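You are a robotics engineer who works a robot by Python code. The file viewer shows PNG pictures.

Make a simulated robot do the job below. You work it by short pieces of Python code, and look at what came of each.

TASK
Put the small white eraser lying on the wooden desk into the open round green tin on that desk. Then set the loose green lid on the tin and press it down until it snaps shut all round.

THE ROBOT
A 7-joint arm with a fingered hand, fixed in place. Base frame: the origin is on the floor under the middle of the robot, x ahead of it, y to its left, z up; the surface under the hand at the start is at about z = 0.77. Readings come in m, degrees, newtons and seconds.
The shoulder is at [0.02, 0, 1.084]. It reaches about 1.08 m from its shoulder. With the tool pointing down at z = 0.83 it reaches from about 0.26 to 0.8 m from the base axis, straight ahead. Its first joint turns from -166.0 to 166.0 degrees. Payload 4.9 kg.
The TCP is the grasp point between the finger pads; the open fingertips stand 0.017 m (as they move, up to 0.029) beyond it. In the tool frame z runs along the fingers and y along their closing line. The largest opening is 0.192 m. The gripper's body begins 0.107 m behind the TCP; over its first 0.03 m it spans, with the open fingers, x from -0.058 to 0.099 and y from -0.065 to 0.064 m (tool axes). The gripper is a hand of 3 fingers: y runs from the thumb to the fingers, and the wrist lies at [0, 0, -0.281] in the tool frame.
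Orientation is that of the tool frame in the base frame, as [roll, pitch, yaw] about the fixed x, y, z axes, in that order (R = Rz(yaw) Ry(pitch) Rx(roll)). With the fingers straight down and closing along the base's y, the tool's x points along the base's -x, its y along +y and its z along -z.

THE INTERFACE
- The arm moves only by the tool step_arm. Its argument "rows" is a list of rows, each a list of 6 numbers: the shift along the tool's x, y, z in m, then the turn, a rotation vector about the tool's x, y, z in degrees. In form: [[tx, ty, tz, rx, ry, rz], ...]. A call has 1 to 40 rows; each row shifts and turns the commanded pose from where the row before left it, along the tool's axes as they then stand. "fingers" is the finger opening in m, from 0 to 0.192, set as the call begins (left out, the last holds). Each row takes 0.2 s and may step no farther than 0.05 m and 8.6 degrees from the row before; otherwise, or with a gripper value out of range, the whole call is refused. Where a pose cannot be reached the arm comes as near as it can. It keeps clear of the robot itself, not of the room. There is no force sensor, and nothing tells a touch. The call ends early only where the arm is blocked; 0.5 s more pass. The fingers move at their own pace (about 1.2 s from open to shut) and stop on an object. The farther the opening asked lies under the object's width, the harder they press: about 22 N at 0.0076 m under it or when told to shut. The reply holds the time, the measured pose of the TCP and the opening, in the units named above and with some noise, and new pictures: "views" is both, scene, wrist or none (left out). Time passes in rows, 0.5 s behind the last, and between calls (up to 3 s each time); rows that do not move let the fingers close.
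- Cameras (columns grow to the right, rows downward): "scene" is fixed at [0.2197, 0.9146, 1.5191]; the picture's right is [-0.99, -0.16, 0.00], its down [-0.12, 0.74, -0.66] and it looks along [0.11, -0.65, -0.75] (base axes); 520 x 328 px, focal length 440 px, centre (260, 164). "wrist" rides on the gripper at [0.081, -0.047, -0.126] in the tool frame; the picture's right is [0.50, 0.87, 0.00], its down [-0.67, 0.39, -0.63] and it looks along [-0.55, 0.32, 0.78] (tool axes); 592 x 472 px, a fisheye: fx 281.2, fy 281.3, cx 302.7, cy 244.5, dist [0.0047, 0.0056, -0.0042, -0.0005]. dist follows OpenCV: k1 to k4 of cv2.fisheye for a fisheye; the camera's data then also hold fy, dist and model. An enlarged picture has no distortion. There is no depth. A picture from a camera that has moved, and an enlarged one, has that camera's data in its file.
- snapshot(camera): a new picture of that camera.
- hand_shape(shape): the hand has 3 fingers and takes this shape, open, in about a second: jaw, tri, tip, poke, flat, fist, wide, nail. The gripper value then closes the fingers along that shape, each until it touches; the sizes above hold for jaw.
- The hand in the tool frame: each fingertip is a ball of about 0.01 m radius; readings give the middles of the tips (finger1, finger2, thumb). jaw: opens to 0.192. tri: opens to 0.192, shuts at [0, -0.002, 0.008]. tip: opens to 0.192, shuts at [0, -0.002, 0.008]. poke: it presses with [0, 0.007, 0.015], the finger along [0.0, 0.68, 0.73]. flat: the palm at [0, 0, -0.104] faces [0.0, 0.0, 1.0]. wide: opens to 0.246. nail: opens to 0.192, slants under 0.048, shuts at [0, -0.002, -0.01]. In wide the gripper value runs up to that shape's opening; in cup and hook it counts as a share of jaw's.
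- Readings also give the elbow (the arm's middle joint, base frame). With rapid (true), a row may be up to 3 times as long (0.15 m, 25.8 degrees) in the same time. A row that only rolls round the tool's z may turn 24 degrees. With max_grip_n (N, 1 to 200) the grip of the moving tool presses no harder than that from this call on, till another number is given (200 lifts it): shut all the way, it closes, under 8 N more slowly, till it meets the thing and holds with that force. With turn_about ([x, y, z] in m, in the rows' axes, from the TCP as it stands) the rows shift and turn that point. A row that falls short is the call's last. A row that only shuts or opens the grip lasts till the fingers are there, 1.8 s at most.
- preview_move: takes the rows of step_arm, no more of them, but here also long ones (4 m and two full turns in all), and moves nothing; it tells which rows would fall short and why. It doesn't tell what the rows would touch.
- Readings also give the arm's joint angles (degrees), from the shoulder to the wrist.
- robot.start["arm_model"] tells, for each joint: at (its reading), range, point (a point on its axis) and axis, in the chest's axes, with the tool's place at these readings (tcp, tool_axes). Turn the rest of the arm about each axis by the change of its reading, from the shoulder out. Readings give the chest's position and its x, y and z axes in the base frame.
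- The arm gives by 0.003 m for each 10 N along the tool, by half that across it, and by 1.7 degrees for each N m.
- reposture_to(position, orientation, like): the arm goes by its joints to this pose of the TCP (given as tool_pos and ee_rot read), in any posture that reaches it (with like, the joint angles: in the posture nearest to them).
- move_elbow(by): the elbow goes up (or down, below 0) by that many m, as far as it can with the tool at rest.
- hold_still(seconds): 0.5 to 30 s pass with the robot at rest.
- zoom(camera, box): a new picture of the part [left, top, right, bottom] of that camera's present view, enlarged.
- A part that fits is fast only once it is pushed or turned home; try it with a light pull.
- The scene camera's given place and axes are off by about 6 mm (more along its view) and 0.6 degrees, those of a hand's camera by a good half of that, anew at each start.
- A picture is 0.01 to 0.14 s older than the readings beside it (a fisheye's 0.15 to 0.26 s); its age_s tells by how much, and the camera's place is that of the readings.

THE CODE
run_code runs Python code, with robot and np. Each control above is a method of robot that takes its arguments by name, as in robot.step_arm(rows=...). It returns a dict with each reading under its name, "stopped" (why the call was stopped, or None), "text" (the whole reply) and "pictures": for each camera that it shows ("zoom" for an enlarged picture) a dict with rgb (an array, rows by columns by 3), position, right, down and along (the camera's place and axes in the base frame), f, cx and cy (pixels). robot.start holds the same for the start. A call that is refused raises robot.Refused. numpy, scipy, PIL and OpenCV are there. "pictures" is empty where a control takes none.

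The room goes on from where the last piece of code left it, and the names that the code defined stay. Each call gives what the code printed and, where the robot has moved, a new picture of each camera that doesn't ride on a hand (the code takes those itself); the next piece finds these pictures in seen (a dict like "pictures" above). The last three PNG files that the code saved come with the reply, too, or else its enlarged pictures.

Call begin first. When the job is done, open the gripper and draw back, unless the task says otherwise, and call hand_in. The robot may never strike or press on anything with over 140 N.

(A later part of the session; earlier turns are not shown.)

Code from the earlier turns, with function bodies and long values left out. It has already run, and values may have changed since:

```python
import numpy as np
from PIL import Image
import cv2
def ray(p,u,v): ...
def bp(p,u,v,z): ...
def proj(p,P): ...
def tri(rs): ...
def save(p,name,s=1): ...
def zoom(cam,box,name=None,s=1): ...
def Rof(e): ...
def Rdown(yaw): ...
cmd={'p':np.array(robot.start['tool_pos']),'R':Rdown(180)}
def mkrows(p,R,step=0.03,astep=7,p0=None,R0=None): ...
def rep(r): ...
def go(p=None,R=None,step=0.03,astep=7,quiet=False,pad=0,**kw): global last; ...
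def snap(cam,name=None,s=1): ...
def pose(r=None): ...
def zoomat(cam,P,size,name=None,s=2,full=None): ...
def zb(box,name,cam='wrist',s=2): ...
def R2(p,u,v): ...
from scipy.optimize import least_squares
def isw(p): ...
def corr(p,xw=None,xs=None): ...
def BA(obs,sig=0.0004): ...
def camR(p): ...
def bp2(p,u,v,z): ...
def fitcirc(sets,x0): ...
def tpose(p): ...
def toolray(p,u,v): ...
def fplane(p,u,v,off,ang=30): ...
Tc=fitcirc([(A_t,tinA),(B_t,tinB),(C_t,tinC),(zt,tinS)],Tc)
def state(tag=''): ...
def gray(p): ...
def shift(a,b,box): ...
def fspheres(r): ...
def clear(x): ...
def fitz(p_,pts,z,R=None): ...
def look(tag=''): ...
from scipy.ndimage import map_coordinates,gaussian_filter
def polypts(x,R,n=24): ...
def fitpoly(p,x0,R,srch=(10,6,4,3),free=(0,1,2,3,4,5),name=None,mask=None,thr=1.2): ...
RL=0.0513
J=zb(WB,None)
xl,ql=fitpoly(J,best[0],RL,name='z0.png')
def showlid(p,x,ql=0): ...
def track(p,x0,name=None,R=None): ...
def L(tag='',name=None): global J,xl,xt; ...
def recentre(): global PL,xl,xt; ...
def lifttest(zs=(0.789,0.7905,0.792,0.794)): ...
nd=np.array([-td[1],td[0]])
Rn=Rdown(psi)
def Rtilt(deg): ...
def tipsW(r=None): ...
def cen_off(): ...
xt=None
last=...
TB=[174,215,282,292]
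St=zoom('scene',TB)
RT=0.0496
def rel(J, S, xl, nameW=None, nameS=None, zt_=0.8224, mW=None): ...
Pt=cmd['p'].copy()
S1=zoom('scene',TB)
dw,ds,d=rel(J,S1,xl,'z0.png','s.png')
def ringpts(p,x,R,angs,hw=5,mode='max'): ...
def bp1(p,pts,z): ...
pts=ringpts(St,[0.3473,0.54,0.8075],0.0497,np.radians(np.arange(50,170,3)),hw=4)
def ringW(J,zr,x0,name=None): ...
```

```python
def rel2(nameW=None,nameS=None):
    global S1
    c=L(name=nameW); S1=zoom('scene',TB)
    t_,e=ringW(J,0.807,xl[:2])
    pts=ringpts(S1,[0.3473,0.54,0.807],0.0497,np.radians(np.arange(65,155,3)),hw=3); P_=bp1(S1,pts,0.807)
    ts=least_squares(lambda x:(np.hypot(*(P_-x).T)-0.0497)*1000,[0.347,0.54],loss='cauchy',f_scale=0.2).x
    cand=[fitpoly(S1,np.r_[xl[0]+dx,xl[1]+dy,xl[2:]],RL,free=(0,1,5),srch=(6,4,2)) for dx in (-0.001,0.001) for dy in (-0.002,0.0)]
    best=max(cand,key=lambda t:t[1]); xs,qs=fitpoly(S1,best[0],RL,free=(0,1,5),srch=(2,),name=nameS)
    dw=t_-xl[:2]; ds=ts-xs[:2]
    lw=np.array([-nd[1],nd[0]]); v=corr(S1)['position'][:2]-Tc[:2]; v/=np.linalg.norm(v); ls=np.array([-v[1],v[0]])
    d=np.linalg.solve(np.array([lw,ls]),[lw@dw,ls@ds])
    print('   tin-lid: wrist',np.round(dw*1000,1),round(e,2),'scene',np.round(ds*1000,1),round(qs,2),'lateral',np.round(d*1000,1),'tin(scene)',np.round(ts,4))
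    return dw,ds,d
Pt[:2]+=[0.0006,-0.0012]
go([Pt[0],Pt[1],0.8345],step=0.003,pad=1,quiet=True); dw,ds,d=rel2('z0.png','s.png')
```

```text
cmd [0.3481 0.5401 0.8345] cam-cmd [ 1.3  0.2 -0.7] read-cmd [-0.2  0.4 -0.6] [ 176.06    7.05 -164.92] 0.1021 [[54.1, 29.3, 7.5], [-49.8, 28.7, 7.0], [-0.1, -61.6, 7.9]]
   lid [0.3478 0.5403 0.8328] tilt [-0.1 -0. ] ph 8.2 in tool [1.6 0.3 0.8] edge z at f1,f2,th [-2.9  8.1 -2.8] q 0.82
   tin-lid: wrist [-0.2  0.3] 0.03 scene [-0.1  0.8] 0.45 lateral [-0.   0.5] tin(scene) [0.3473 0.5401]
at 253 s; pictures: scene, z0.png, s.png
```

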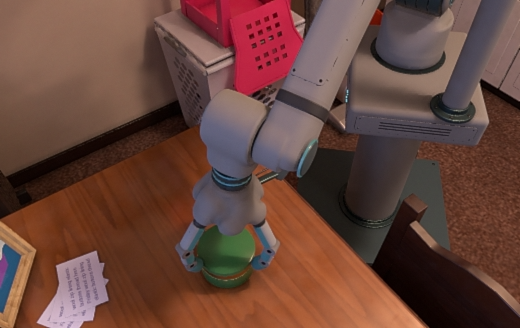

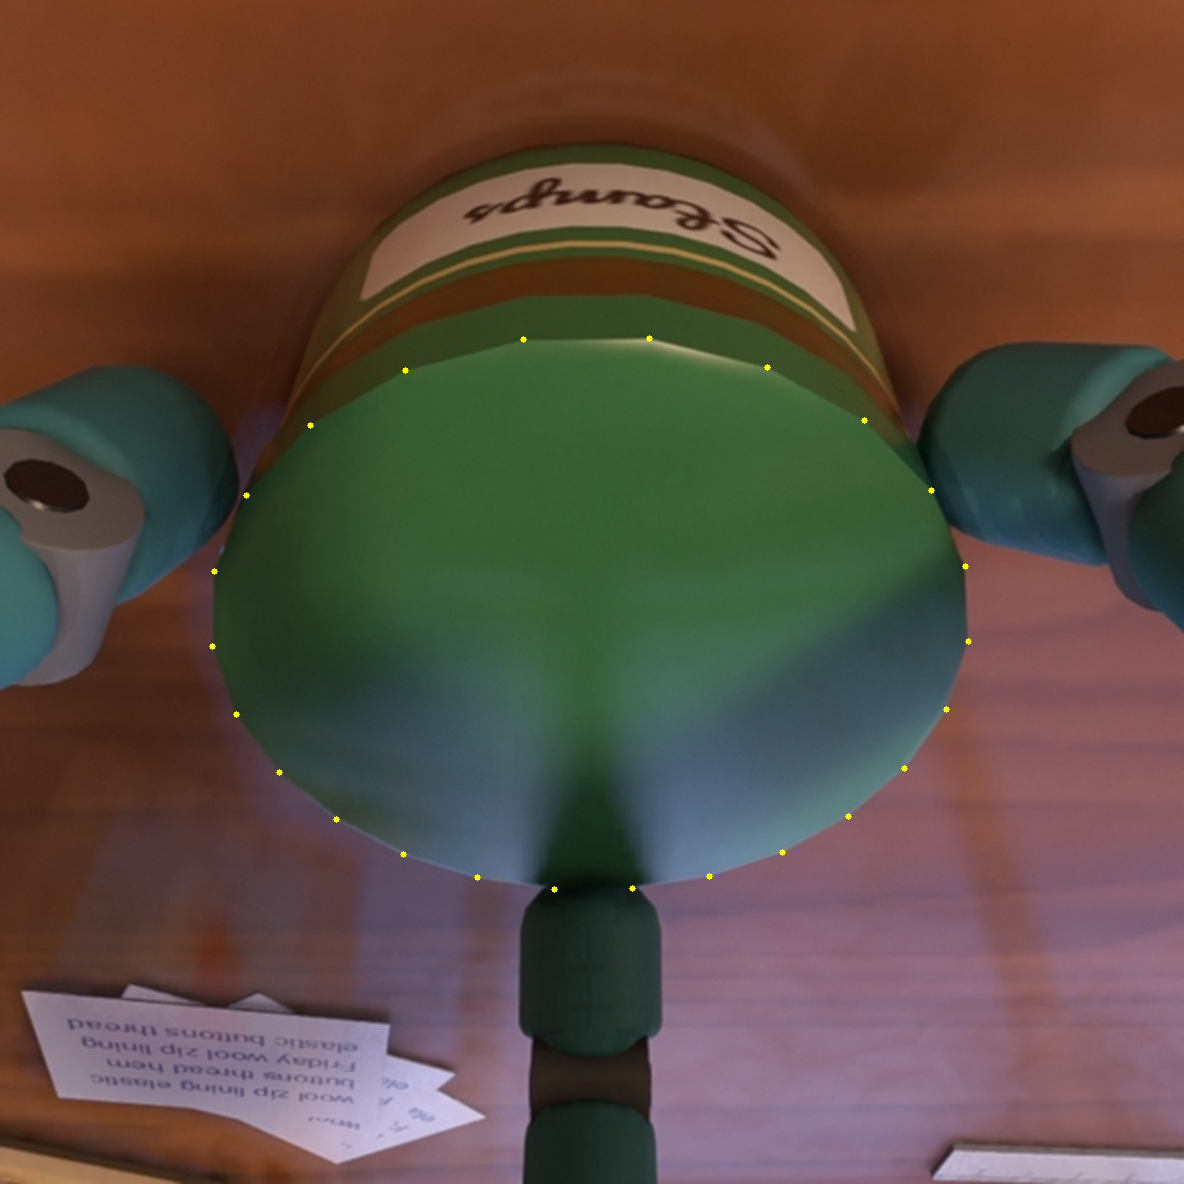

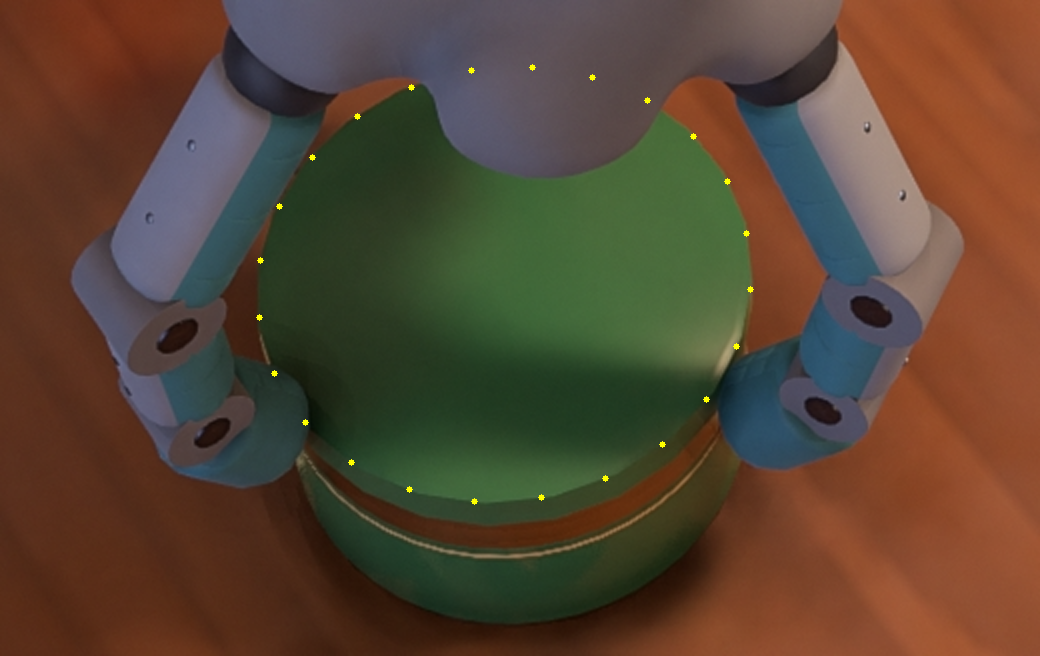

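```python
Pt[1]+=0.0003
for z in (0.833,0.8315,0.830,0.8285,0.827):
    go([Pt[0],Pt[1],z],step=0.003,pad=1,quiet=True); dw,ds,d=rel2('z0.png','s.png')
    if xt[2]<-0.0003 or np.linalg.norm(d)>0.0018: break
```

```text
cmd [0.3481 0.5404 0.833 ] cam-cmd [ 1.  -1.3 -0.8] read-cmd [ 0.7 -0.4 -0.6] [ 176.04    7.08 -164.92] 0.1021 [[54.1, 29.3, 7.5], [-49.8, 28.7, 7.0], [-0.1, -61.6, 7.9]]
   lid [0.3477 0.5391 0.8314] tilt [-0.1  0.2] ph 8.1 in tool [1.5 0.3 0.7] edge z at f1,f2,th [-3.2  8.3 -2.9] q 0.83
   tin-lid: wrist [0.4 0.1] 0.0 scene [0.5 0.7] 0.5 lateral [0.6 0.3] tin(scene) [0.3472 0.5401]
 cmd [0.3481 0.5404 0.8315] cam-cmd [ 1.2 -1.1  0.3] read-cmd [ 0.8 -0.1  0.5] [ 176.03    7.09 -164.93] 0.1021 [[54.1, 29.3, 7.5], [-49.8, 28.7, 7.0], [-0.1, -61.6, 7.9]]
   lid [0.3477 0.5392 0.8313] tilt [-0.1  0.2] ph 8.5 in tool [1.6 0.2 0.4] edge z at f1,f2,th [-3.5  7.9 -3.2] q 0.81
   tin-lid: wrist [ 0.2 -0.1] 0.01 scene [0.2 0.7] 0.48 lateral [0.4 0.2] tin(scene) [0.3472 0.5402]
 cmd [0.3481 0.5404 0.83  ] cam-cmd [ 0.3 -0.2  3.1] read-cmd [ 0.4 -0.7  3.6] [ 176.1     7.2  -164.92] 0.102 [[54.1, 29.3, 7.5], [-49.8, 28.7, 7.0], [-0.1, -61.6, 7.9]]
   lid [0.3469 0.54   0.8328] tilt [-0.2  0.1] ph 8.2 in tool [1.6 0.2 0.1] edge z at f1,f2,th [-3.9  7.7 -3.5] q 0.83
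   tin-lid: wrist [0.6 0.4] 0.03 scene [ 0.4 -0.1] 0.66 lateral [0.4 0.1] tin(scene) [0.3473 0.5403]
 cmd [0.3481 0.5404 0.8285] cam-cmd [1.1 1.3 2.8] read-cmd [1.9 0.6 2.5] [ 176.01    7.4  -164.96] 0.1021 [[54.1, 29.3, 7.5], [-49.8, 28.7, 7.0], [-0.1, -61.6, 7.9]]
   lid [0.3475 0.5414 0.8316] tilt [-0.   0.1] ph 8.1 in tool [ 1.6  0.1 -0.5] edge z at f1,f2,th [-4.6  7.1 -4.1] q 0.82
   tin-lid: wrist [0.2 0. ] 0.02 scene [0.  0.1] 0.49 lateral [ 0.1 -0.1] tin(scene) [0.3473 0.5404]
at 255 s; pictures: scene, z0.png, s.png
```

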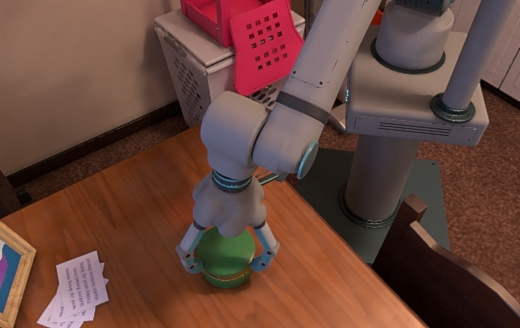

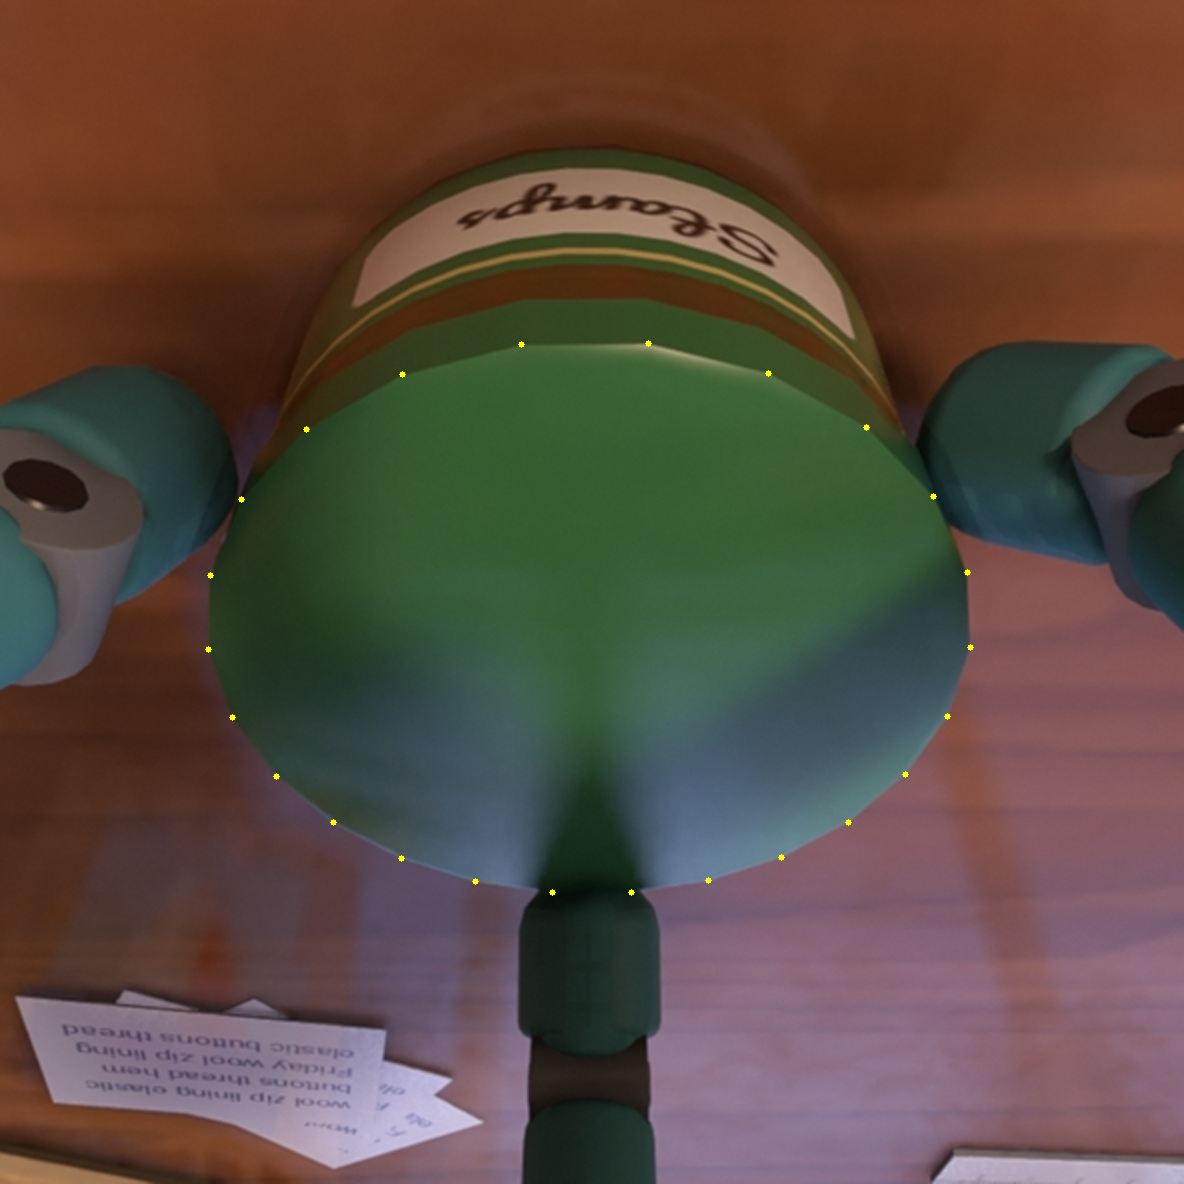

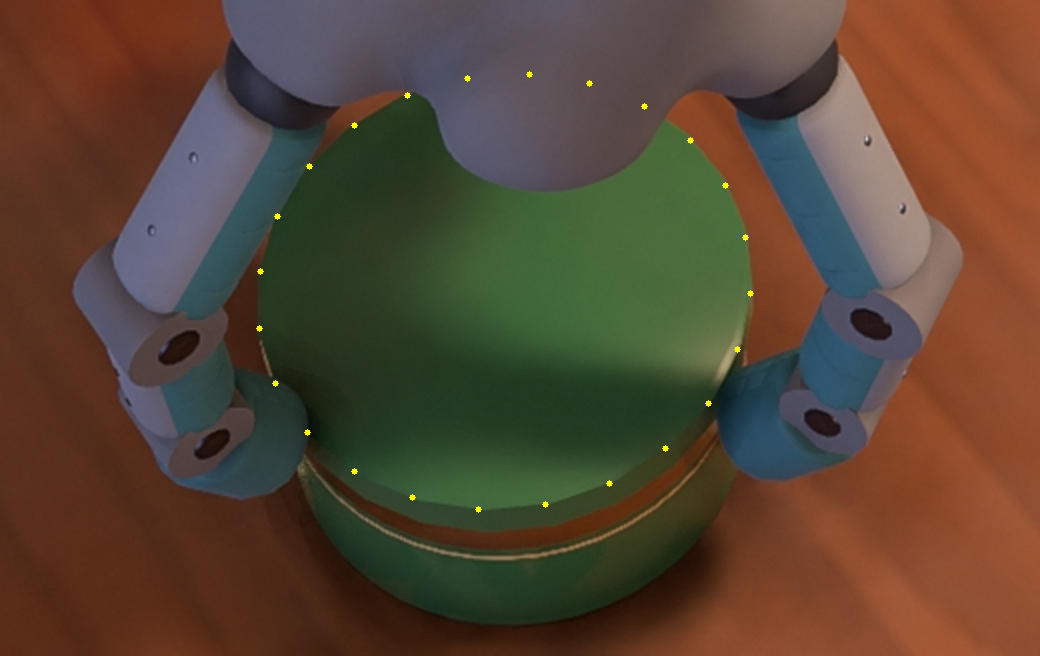

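```python
go([Pt[0],Pt[1],0.8308],pad=1,quiet=True)
go(fingers=0.125,pad=5,quiet=True); xt=None; rel2()
go([Pt[0],Pt[1],0.862],step=0.006,quiet=True)
go([Pt[0]-0.001,Pt[1],0.862],Rn,astep=3,pad=2,quiet=True); xt=None; WB=[175,100,430,300]; rel2('z0.png','s.png'); Spre=S1
```

```text
cmd [0.3481 0.5404 0.8308] cam-cmd [ 0.9  1.4 -0.5] read-cmd [1.4 0.2 0.1] [ 176.      7.23 -164.92] 0.1257 [[63.0, 35.5, 8.6], [-61.9, 36.0, 8.0], [0.0, -72.9, 8.1]]
   lid [0.3474 0.5416 0.8323] tilt [-0.   0.1] ph 8.0 in tool [ 1.3  0.3 -2.1] edge z at f1,f2,th [-6.1  5.4 -5.7] q 0.83
   tin-lid: wrist [ 0.2 -0.5] 0.02 scene [-0.  -0.6] 0.54 lateral [ 0.  -0.6] tin(scene) [0.3474 0.5404]
 cmd [0.3471 0.5404 0.862 ] cam-cmd [ 0.3 -0.6 -1.2] read-cmd [ 1.1 -0.  -1.5] [ 1.7998e+02 -7.0000e-02 -1.6466e+02] 0.1257 [[63.0, 35.5, 8.6], [-61.9, 36.0, 8.0], [0.0, -72.9, 8.1]]
   lid [0.3468 0.5408 0.8314] tilt [0.  0.2] ph 7.9 in tool [ 0.2  1.1 29.4] edge z at f1,f2,th [29.3 29.5 29.5] q 1.0
   tin-lid: wrist [-1.1 -1.8] 0.08 scene [-0.2 -0. ] 0.41 lateral [-0.  -0.7] tin(scene) [0.3474 0.5404]
at 260 s; pictures: scene, z0.png, s.png
```

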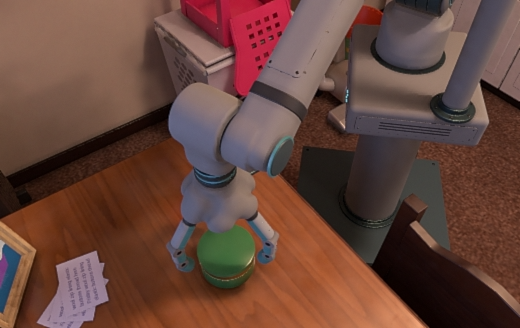

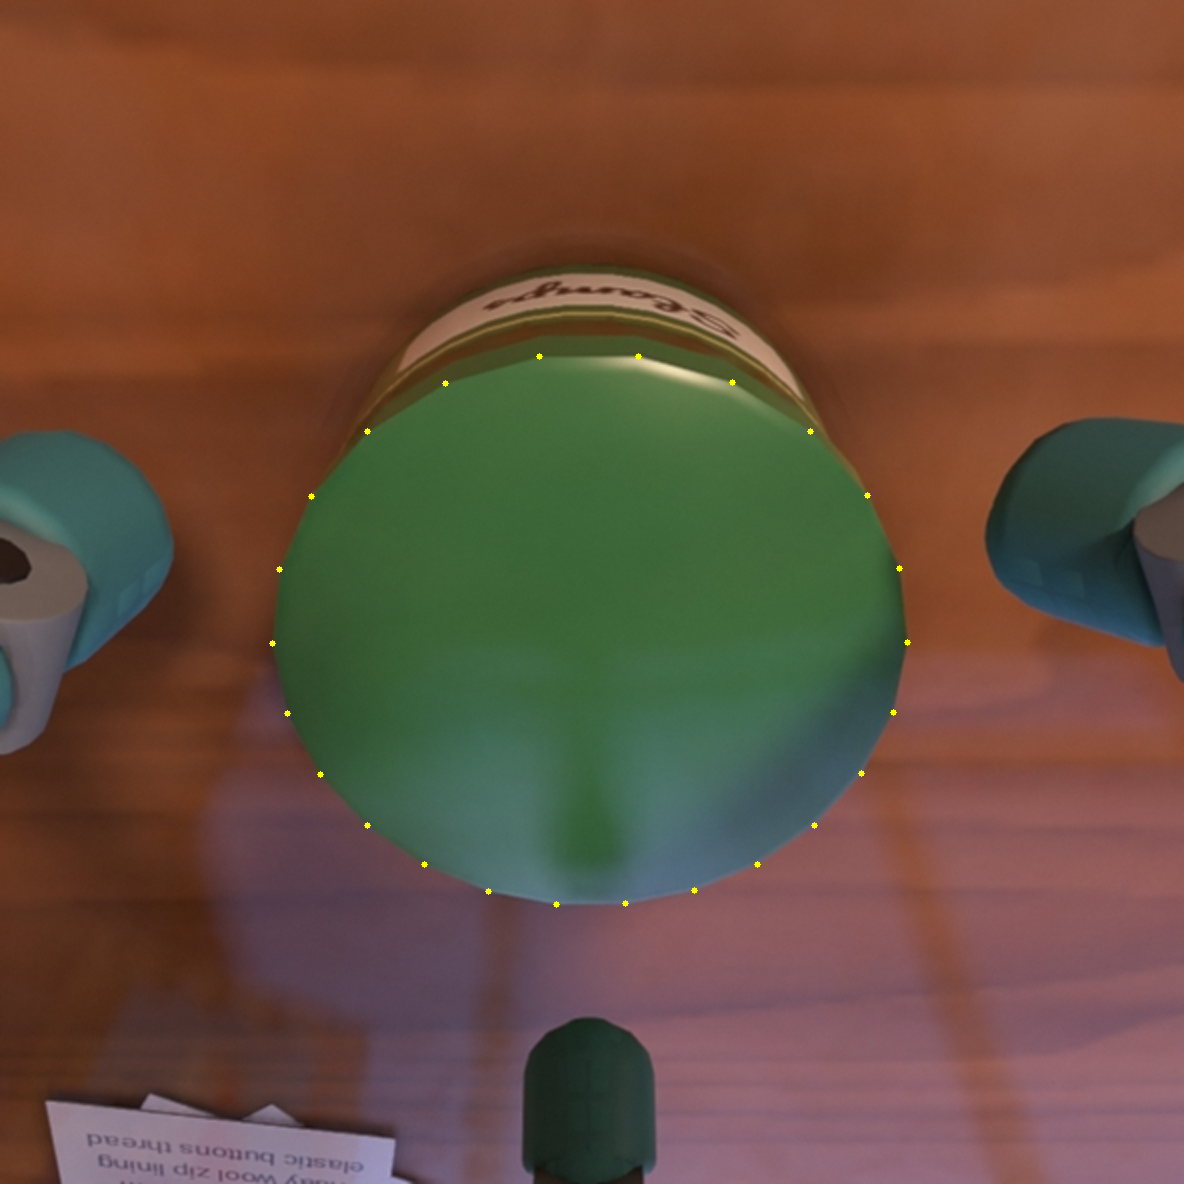

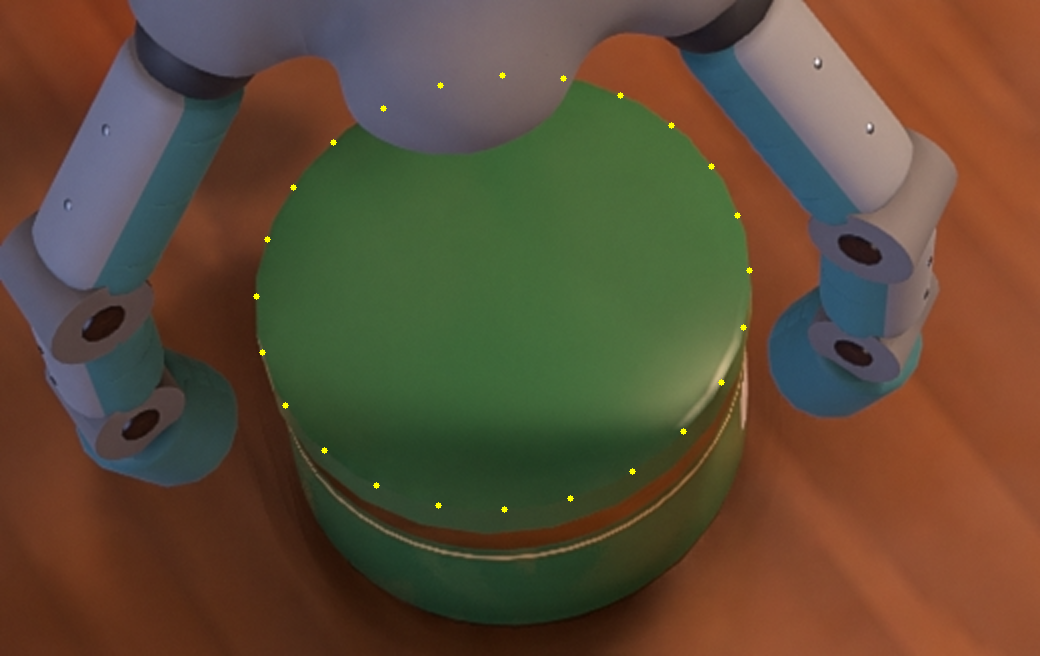

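```python
Pp=cmd['p'].copy(); Pp[:2]+=(xl[:2]-tpose(J)[0][:2])*0.7
go([Pp[0],Pp[1],0.858],fingers=0.060,pad=5,quiet=True); state()
xt=None; WB=[175,115,430,315]
def pressto(z):
    global xt
    go([Pp[0],Pp[1],z],step=0.002,pad=1,quiet=True); xt=None; L(name='z0.png')
    F=(0.5*(tpose(J)[0][2]+last['tool_pos'][2])-z)/0.003*10; print('   force ~',round(F)); return F
for z in (0.850,0.847,0.844,0.841,0.838):
    F=pressto(z)
    if F>45 or last['stopped']: break
zoom('scene',TB,'s.png',2);
```

```text
cmd [0.3467 0.5411 0.858 ] cam-cmd [ 1.5 -0.  -2. ] read-cmd [ 1.1 -0.  -1.8] [-1.7991e+02 -8.0000e-02 -1.6478e+02] 0.0556 [[25.2, 15.0, 4.6], [-26.4, 15.4, 3.2], [0.2, -32.8, 4.5]]
 cmd [0.3467 0.5411 0.85  ] cam-cmd [1.1 0.2 0.2] read-cmd [ 0.2 -0.6 -0.3] [-1.7990e+02 -9.0000e-02 -1.6469e+02] 0.0605 [[34.2, 19.2, 6.7], [-34.2, 20.5, 7.1], [-0.6, -39.8, 8.4]]
   lid [0.3483 0.5412 0.8319] tilt [-0.2  0.2] ph 8.2 in tool [-0.5 -0.2 18.3] edge z at f1,f2,th [18.2 18.4 18.3] q 0.74
   force ~ 0
 cmd [0.3467 0.5411 0.847 ] cam-cmd [1.4 0.3 3.1] read-cmd [ 0.5 -0.5  2.6] [-1.7995e+02 -5.0000e-02 -1.6473e+02] 0.0606 [[34.2, 19.2, 6.7], [-34.2, 20.5, 7.1], [-0.6, -39.8, 8.4]]
   lid [0.3484 0.5413 0.8323] tilt [-0.1  0.2] ph 7.9 in tool [-0.3 -0.2 17.8] edge z at f1,f2,th [17.7 17.9 17.8] q 0.73
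   force ~ 9
 cmd [0.3467 0.5411 0.844 ] cam-cmd [1.1 0.6 4.8] read-cmd [0.9 0.3 5.5] [ 1.7999e+02  1.3000e-01 -1.6483e+02] 0.0608 [[34.5, 19.1, 6.4], [-33.8, 18.5, 8.7], [-0.6, -39.8, 8.4]]
   lid [0.3482 0.5409 0.8309] tilt [-0.   0.2] ph 7.9 in tool [-0.1 -1.  17.9] edge z at f1,f2,th [17.7 18.1 17.9] q 0.73
   force ~ 17
 cmd [0.3467 0.5411 0.841 ] cam-cmd [-0.2  1.6  8.4] read-cmd [1.1 0.2 8.5] [-1.7989e+02 -3.0000e-02 -1.6477e+02] 0.0602 [[33.4, 18.6, 7.0], [-33.5, 20.4, 7.0], [-0.6, -39.8, 8.4]]
   lid [0.3469 0.5419 0.8315] tilt [-0.2  0.3] ph 7.8 in tool [-0.1 -0.8 17.8] edge z at f1,f2,th [17.6 18.1 17.8] q 0.73
   force ~ 28
 cmd [0.3467 0.5411 0.838 ] cam-cmd [ 1.7  2.  11.2] read-cmd [ 1.1  1.6 11. ] [ 179.77   -0.19 -164.65] 0.0602 [[34.9, 19.7, 7.3], [-34.1, 19.3, 7.6], [-0.6, -39.8, 8.4]]
   lid [0.3486 0.5417 0.8318] tilt [-0.   0.3] ph 7.7 in tool [ 0.2 -1.5 17.4] edge z at f1,f2,th [17.4 17.6 17.3] q 0.72
   force ~ 37
at 266 s; pictures: scene, z0.png, s.png
```

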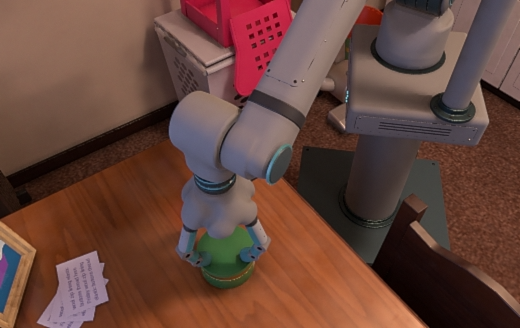

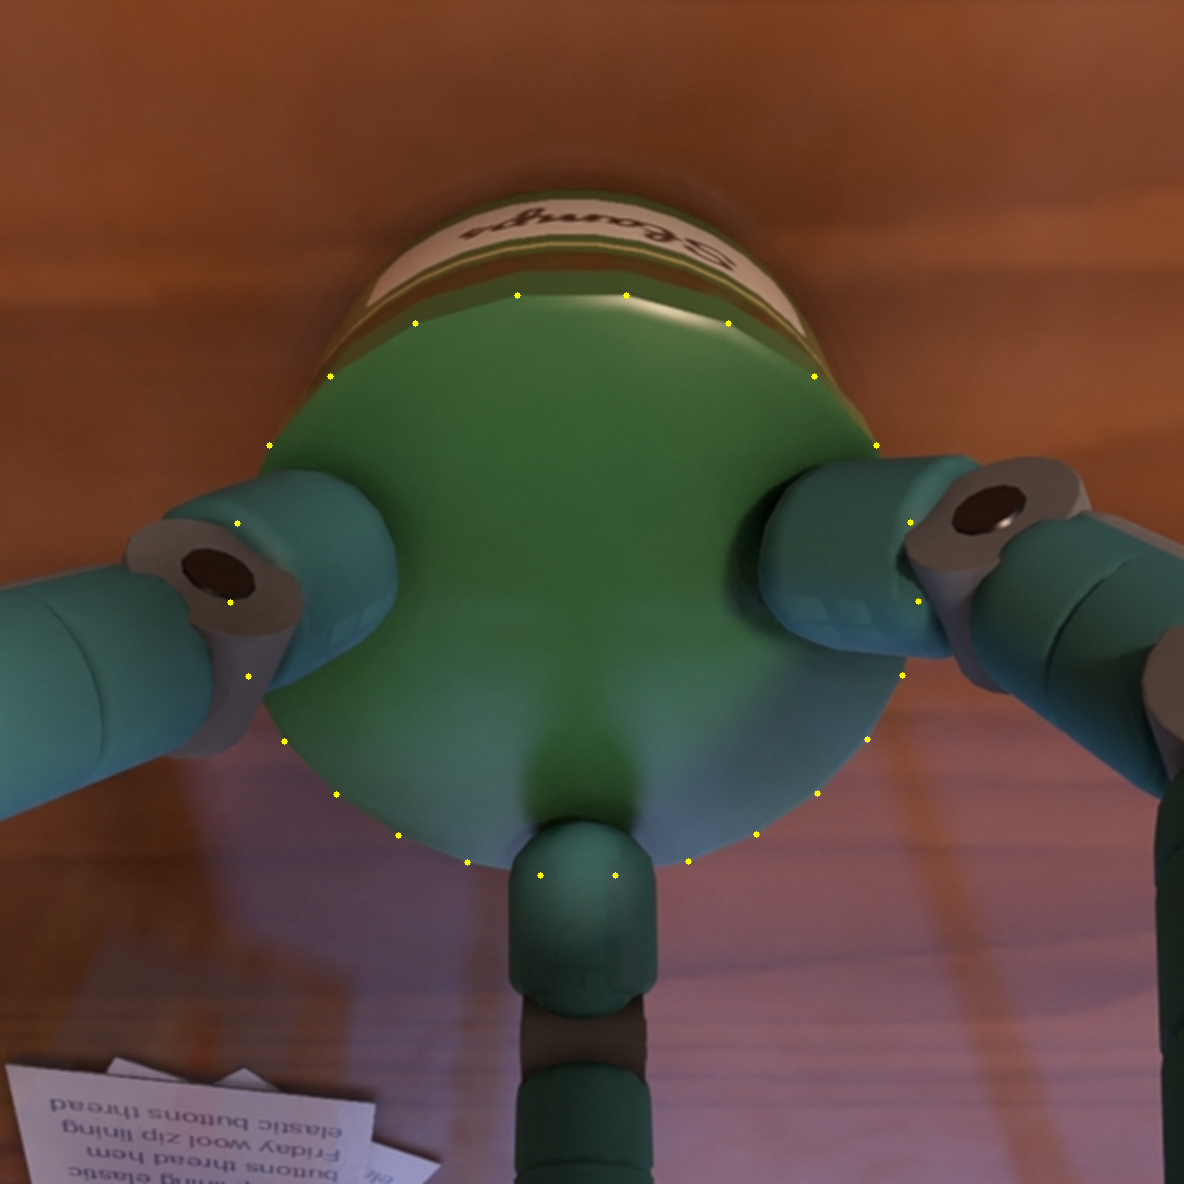

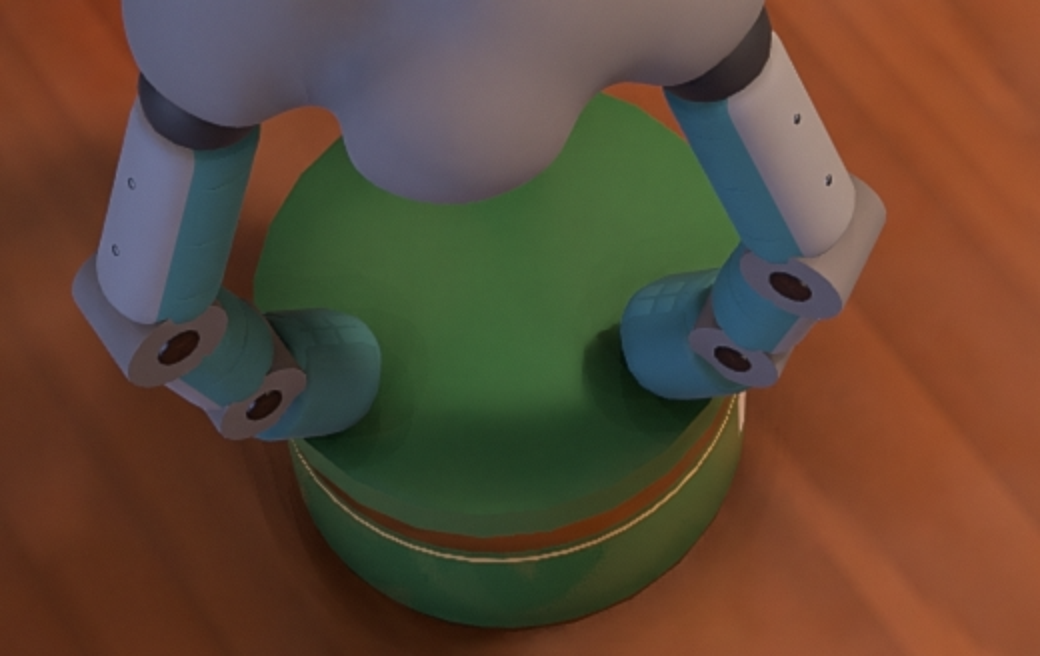

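```python
for z in (0.8355,0.833,0.831,0.829):
    F=pressto(z)
    if F>66 or last['stopped'] or xl[2]<0.828: break
zoom('scene',TB,'s.png',2);
```

```text
cmd [0.3467 0.5411 0.8355] cam-cmd [ 2.9  2.7 14.3] read-cmd [ 1.3  1.8 13.3] [ 1.7920e+02 -4.0000e-02 -1.6456e+02] 0.0595 [[34.9, 19.7, 7.3], [-34.1, 19.3, 7.6], [0.2, -39.0, 7.9]]
   lid [0.3498 0.5426 0.8326] tilt [-0.1  0.1] ph 7.9 in tool [ 0.2 -1.5 17.2] edge z at f1,f2,th [17.5 17.7 16.5] q 0.72
   force ~ 46
 cmd [0.3467 0.5411 0.833 ] cam-cmd [ 2.3  2.  16.2] read-cmd [ 1.6  1.8 16.1] [ 179.09    0.   -164.53] 0.0581 [[35.0, 18.7, 7.9], [-32.8, 19.2, 7.3], [0.2, -39.0, 7.9]]
   lid [0.3489 0.5419 0.832 ] tilt [-0.4  0.2] ph 7.7 in tool [ 0.4 -1.4 17.3] edge z at f1,f2,th [17.6 18.  16.2] q 0.7
   force ~ 54
 cmd [0.3467 0.5411 0.831 ] cam-cmd [ 2.2  2.  18. ] read-cmd [ 1.6  1.7 17.9] [ 1.7908e+02  8.0000e-02 -1.6447e+02] 0.0593 [[35.3, 19.1, 7.1], [-33.5, 19.0, 7.5], [0.2, -39.0, 7.9]]
   lid [0.3489 0.542  0.8317] tilt [-0.1  0.1] ph 8.1 in tool [ 0.3 -1.3 17.3] edge z at f1,f2,th [17.6 17.8 16.4] q 0.72
   force ~ 60
 cmd [0.3467 0.5411 0.829 ] cam-cmd [ 2.2  2.1 19.9] read-cmd [ 1.5  1.9 19.8] [ 1.7908e+02  5.0000e-02 -1.6442e+02] 0.0593 [[33.8, 19.2, 6.3], [-33.5, 19.0, 7.5], [0.2, -39.0, 7.9]]
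   lid [0.3489 0.5421 0.8316] tilt [-0.1  0.2] ph 7.8 in tool [ 0.2 -1.3 17.3] edge z at f1,f2,th [17.5 17.9 16.4] q 0.7
   force ~ 66
at 270 s; pictures: scene, z0.png, s.png
```

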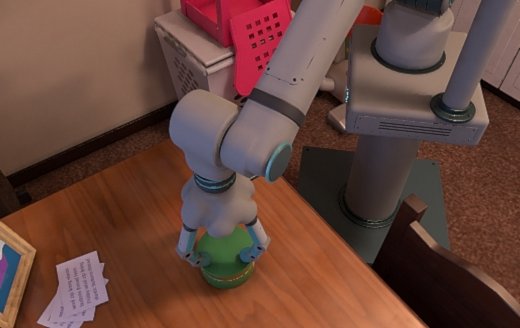

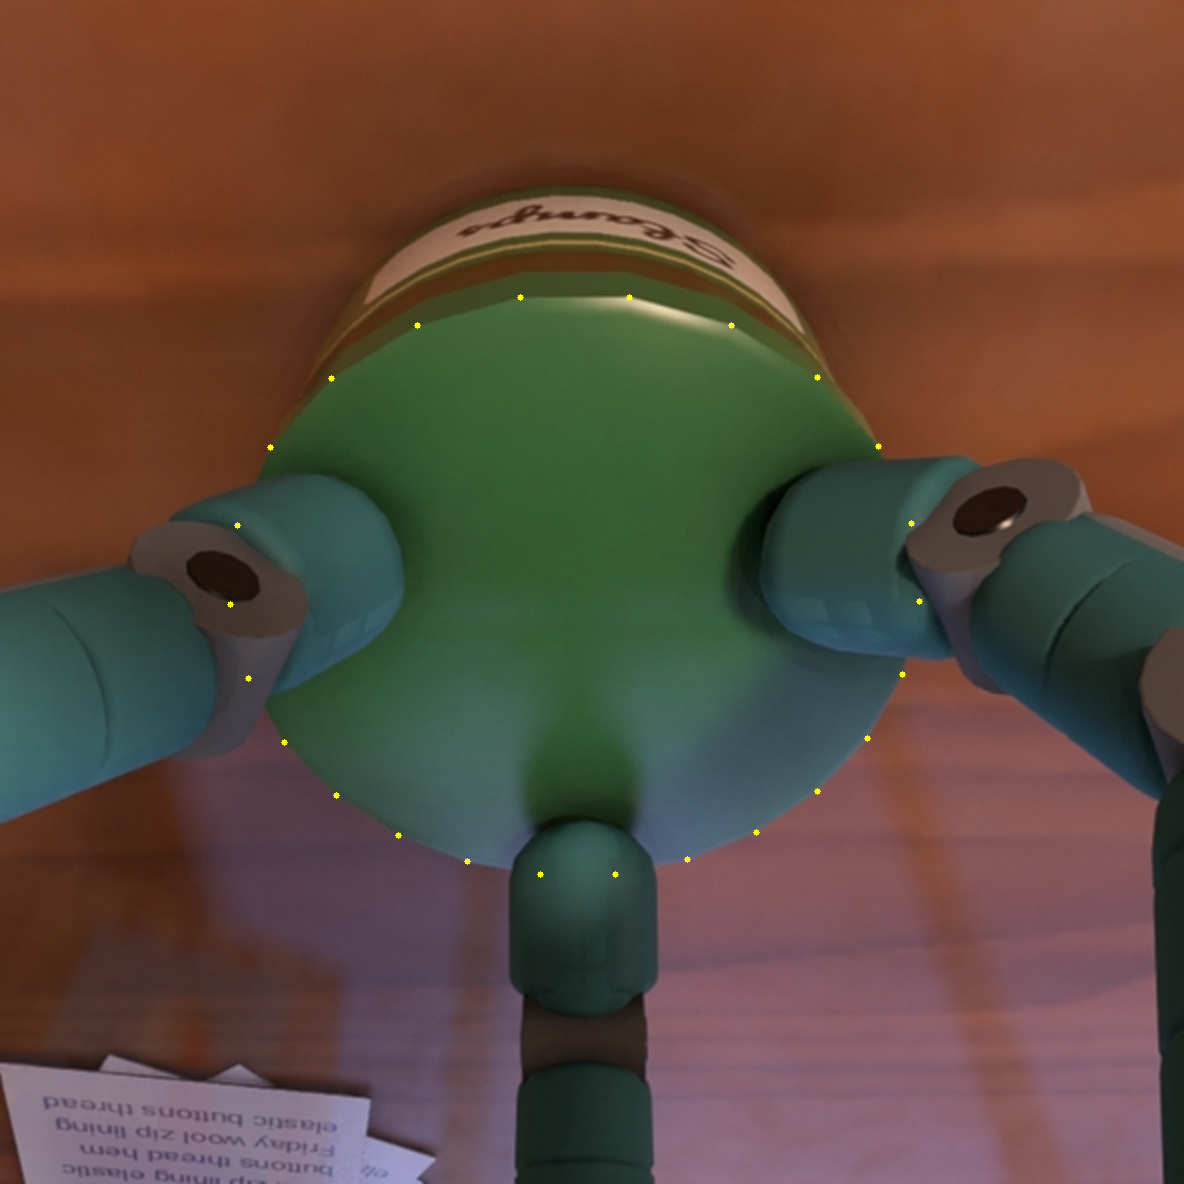

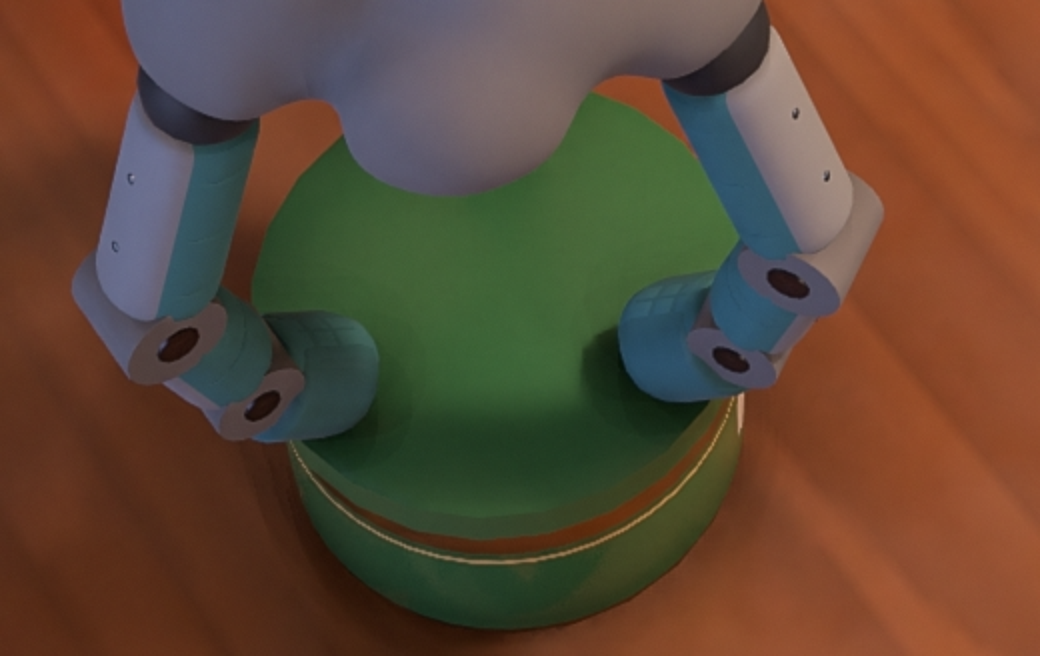

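```python
go([Pp[0],Pp[1],0.855],step=0.004,quiet=True)
go([Pp[0],Pp[1],0.89],step=0.012,pad=1,quiet=True)
last=robot.hand_shape(shape='poke'); last=robot.hold_still(seconds=1); print(last['text'])
xt=None; WB=[175,70,430,270]; L(name='z0.png')
zoom('scene',[160,170,300,295],'s.png',2);
```

```text
t: 275.9
tool_pos: [0.3461, 0.5413, 0.8883]
ee_rot: [-180.0, -0.1, -164.8]
finger_gap: 0.0001
shape: poke
fingertips: [[0.0251, 0.0139, -0.0394], [-0.025, 0.0149, -0.0396], [0.0006, -0.0001, 0.0083]]
joint angles: [-65.0, 27.9, 18.0, 73.4, 0.1, 60.8, -40.2]
elbow: [0.1204, 0.2192, 1.3424]
chest position: [-0.0004, 0.001, 1.0836]
chest axes: [[1.0, 0.0002, 0.0], [-0.0002, 1.0, -0.0001], [0.0, 0.0001, 1.0]]
 cmd [0.3467 0.5411 0.89  ] cam-cmd [ 1.  -0.3 -1.6] read-cmd [-0.6  0.2 -1.7] [-1.7999e+02  3.0000e-02 -1.6486e+02] 0.0001 [[25.1, 13.9, -39.4], [-25.0, 14.9, -39.6], [0.6, -0.1, 8.3]]
   lid [0.3493 0.5428 0.8322] tilt [-0.2  0.1] ph 6.6 in tool [-2.1  1.4 56.2] edge z at f1,f2,th [56.1 56.4 56.1] q 0.81
at 276 s; pictures: scene, z0.png, s.png
```

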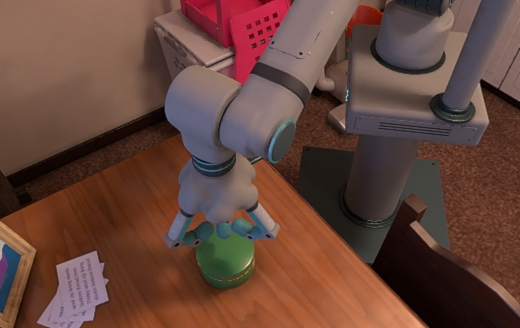

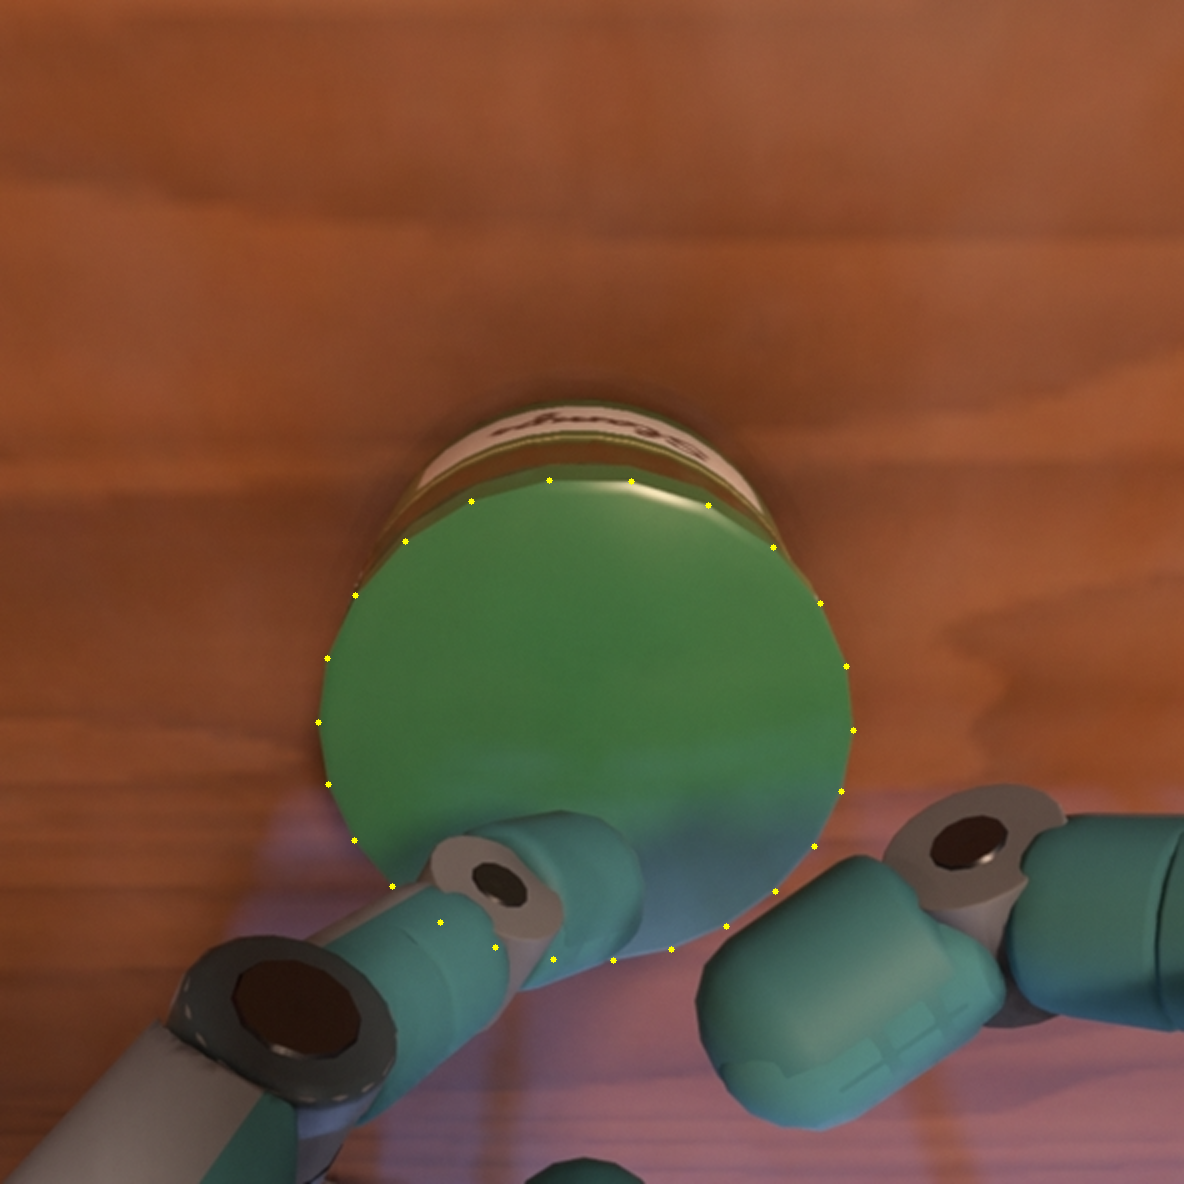

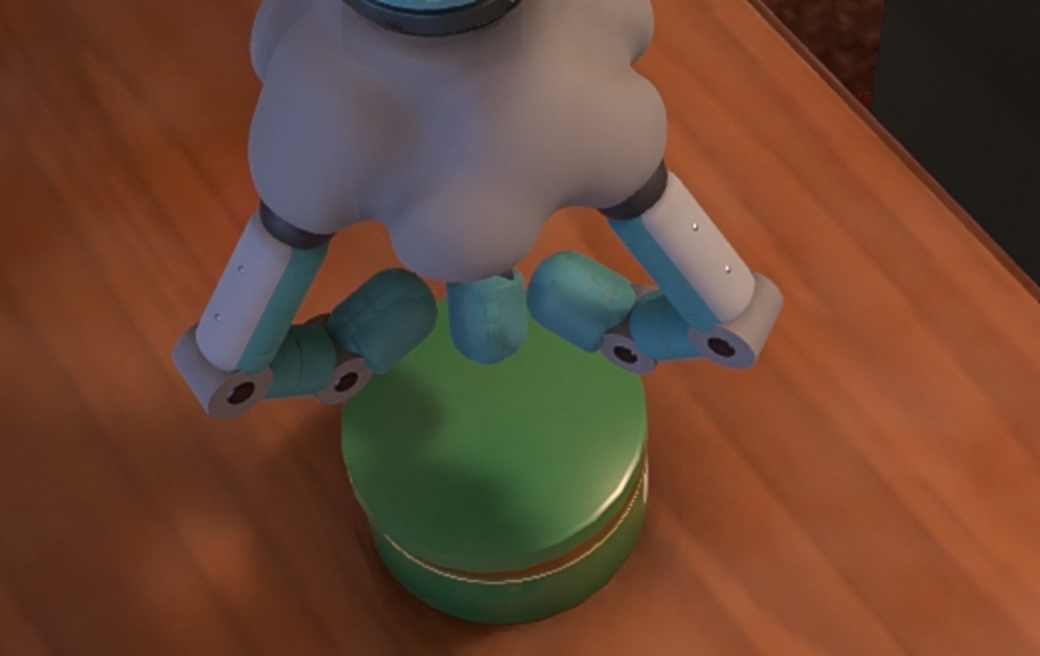

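```python
go([Pp[0]+0.03,Pp[1]+0.03,0.875],step=0.015,pad=2,quiet=True)
xt=None; WB=[190,100,420,290]; L(name='z0.png')
S1=zoom('scene',TB,'s.png',2)
for z in (0.806,0.807,0.808):
    t_,e=ringW(J,z,[0.3483,0.5415],'z1.png'); print(z,t_,e,'tin-lid',(t_-xl[:2])*1000)
pts=ringpts(S1,[0.348,0.541,0.807],0.0497,np.radians(np.arange(55,165,3)),hw=3); P_=bp1(S1,pts,0.807)
print(least_squares(lambda x:(np.hypot(*(P_-x).T)-0.0497)*1000,[0.347,0.54],loss='cauchy',f_scale=0.2).x)
print(fitpoly(S1,xl,RL,free=(0,1,5),srch=(6,4,2)))
```

```text
cmd [0.3767 0.5711 0.875 ] cam-cmd [1.8 1.8 0.3] read-cmd [0.4 1.  0. ] [-1.7993e+02 -1.4000e-01 -1.6475e+02] 0.0001 [[25.1, 13.9, -39.4], [-25.0, 14.9, -39.6], [0.6, -0.1, 8.3]]
   lid [0.3499 0.5449 0.8331] tilt [-0.2  0.1] ph 6.8 in tool [ 34.8 -19.5  42.3] edge z at f1,f2,th [42.4 42.4 42.2] q 0.77
0.806 [0.34695421 0.54013713] 0.05973808511883921 tin-lid [-2.96148159 -4.72276984]
0.807 [0.34695387 0.54015481] 0.06065749131561188 tin-lid [-2.96182822 -4.70509218]
0.808 [0.34697075 0.54015227] 0.059490926334348354 tin-lid [-2.94494418 -4.70762819]
[0.34788099 0.54141741]
(array([ 0.34833763,  0.54451674,  0.83305459, -0.00407846,  0.0017088 ,
        0.12748251]), 0.4791666666666667)
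at 277 s; pictures: scene, z0.png, s.png, z1.png
```

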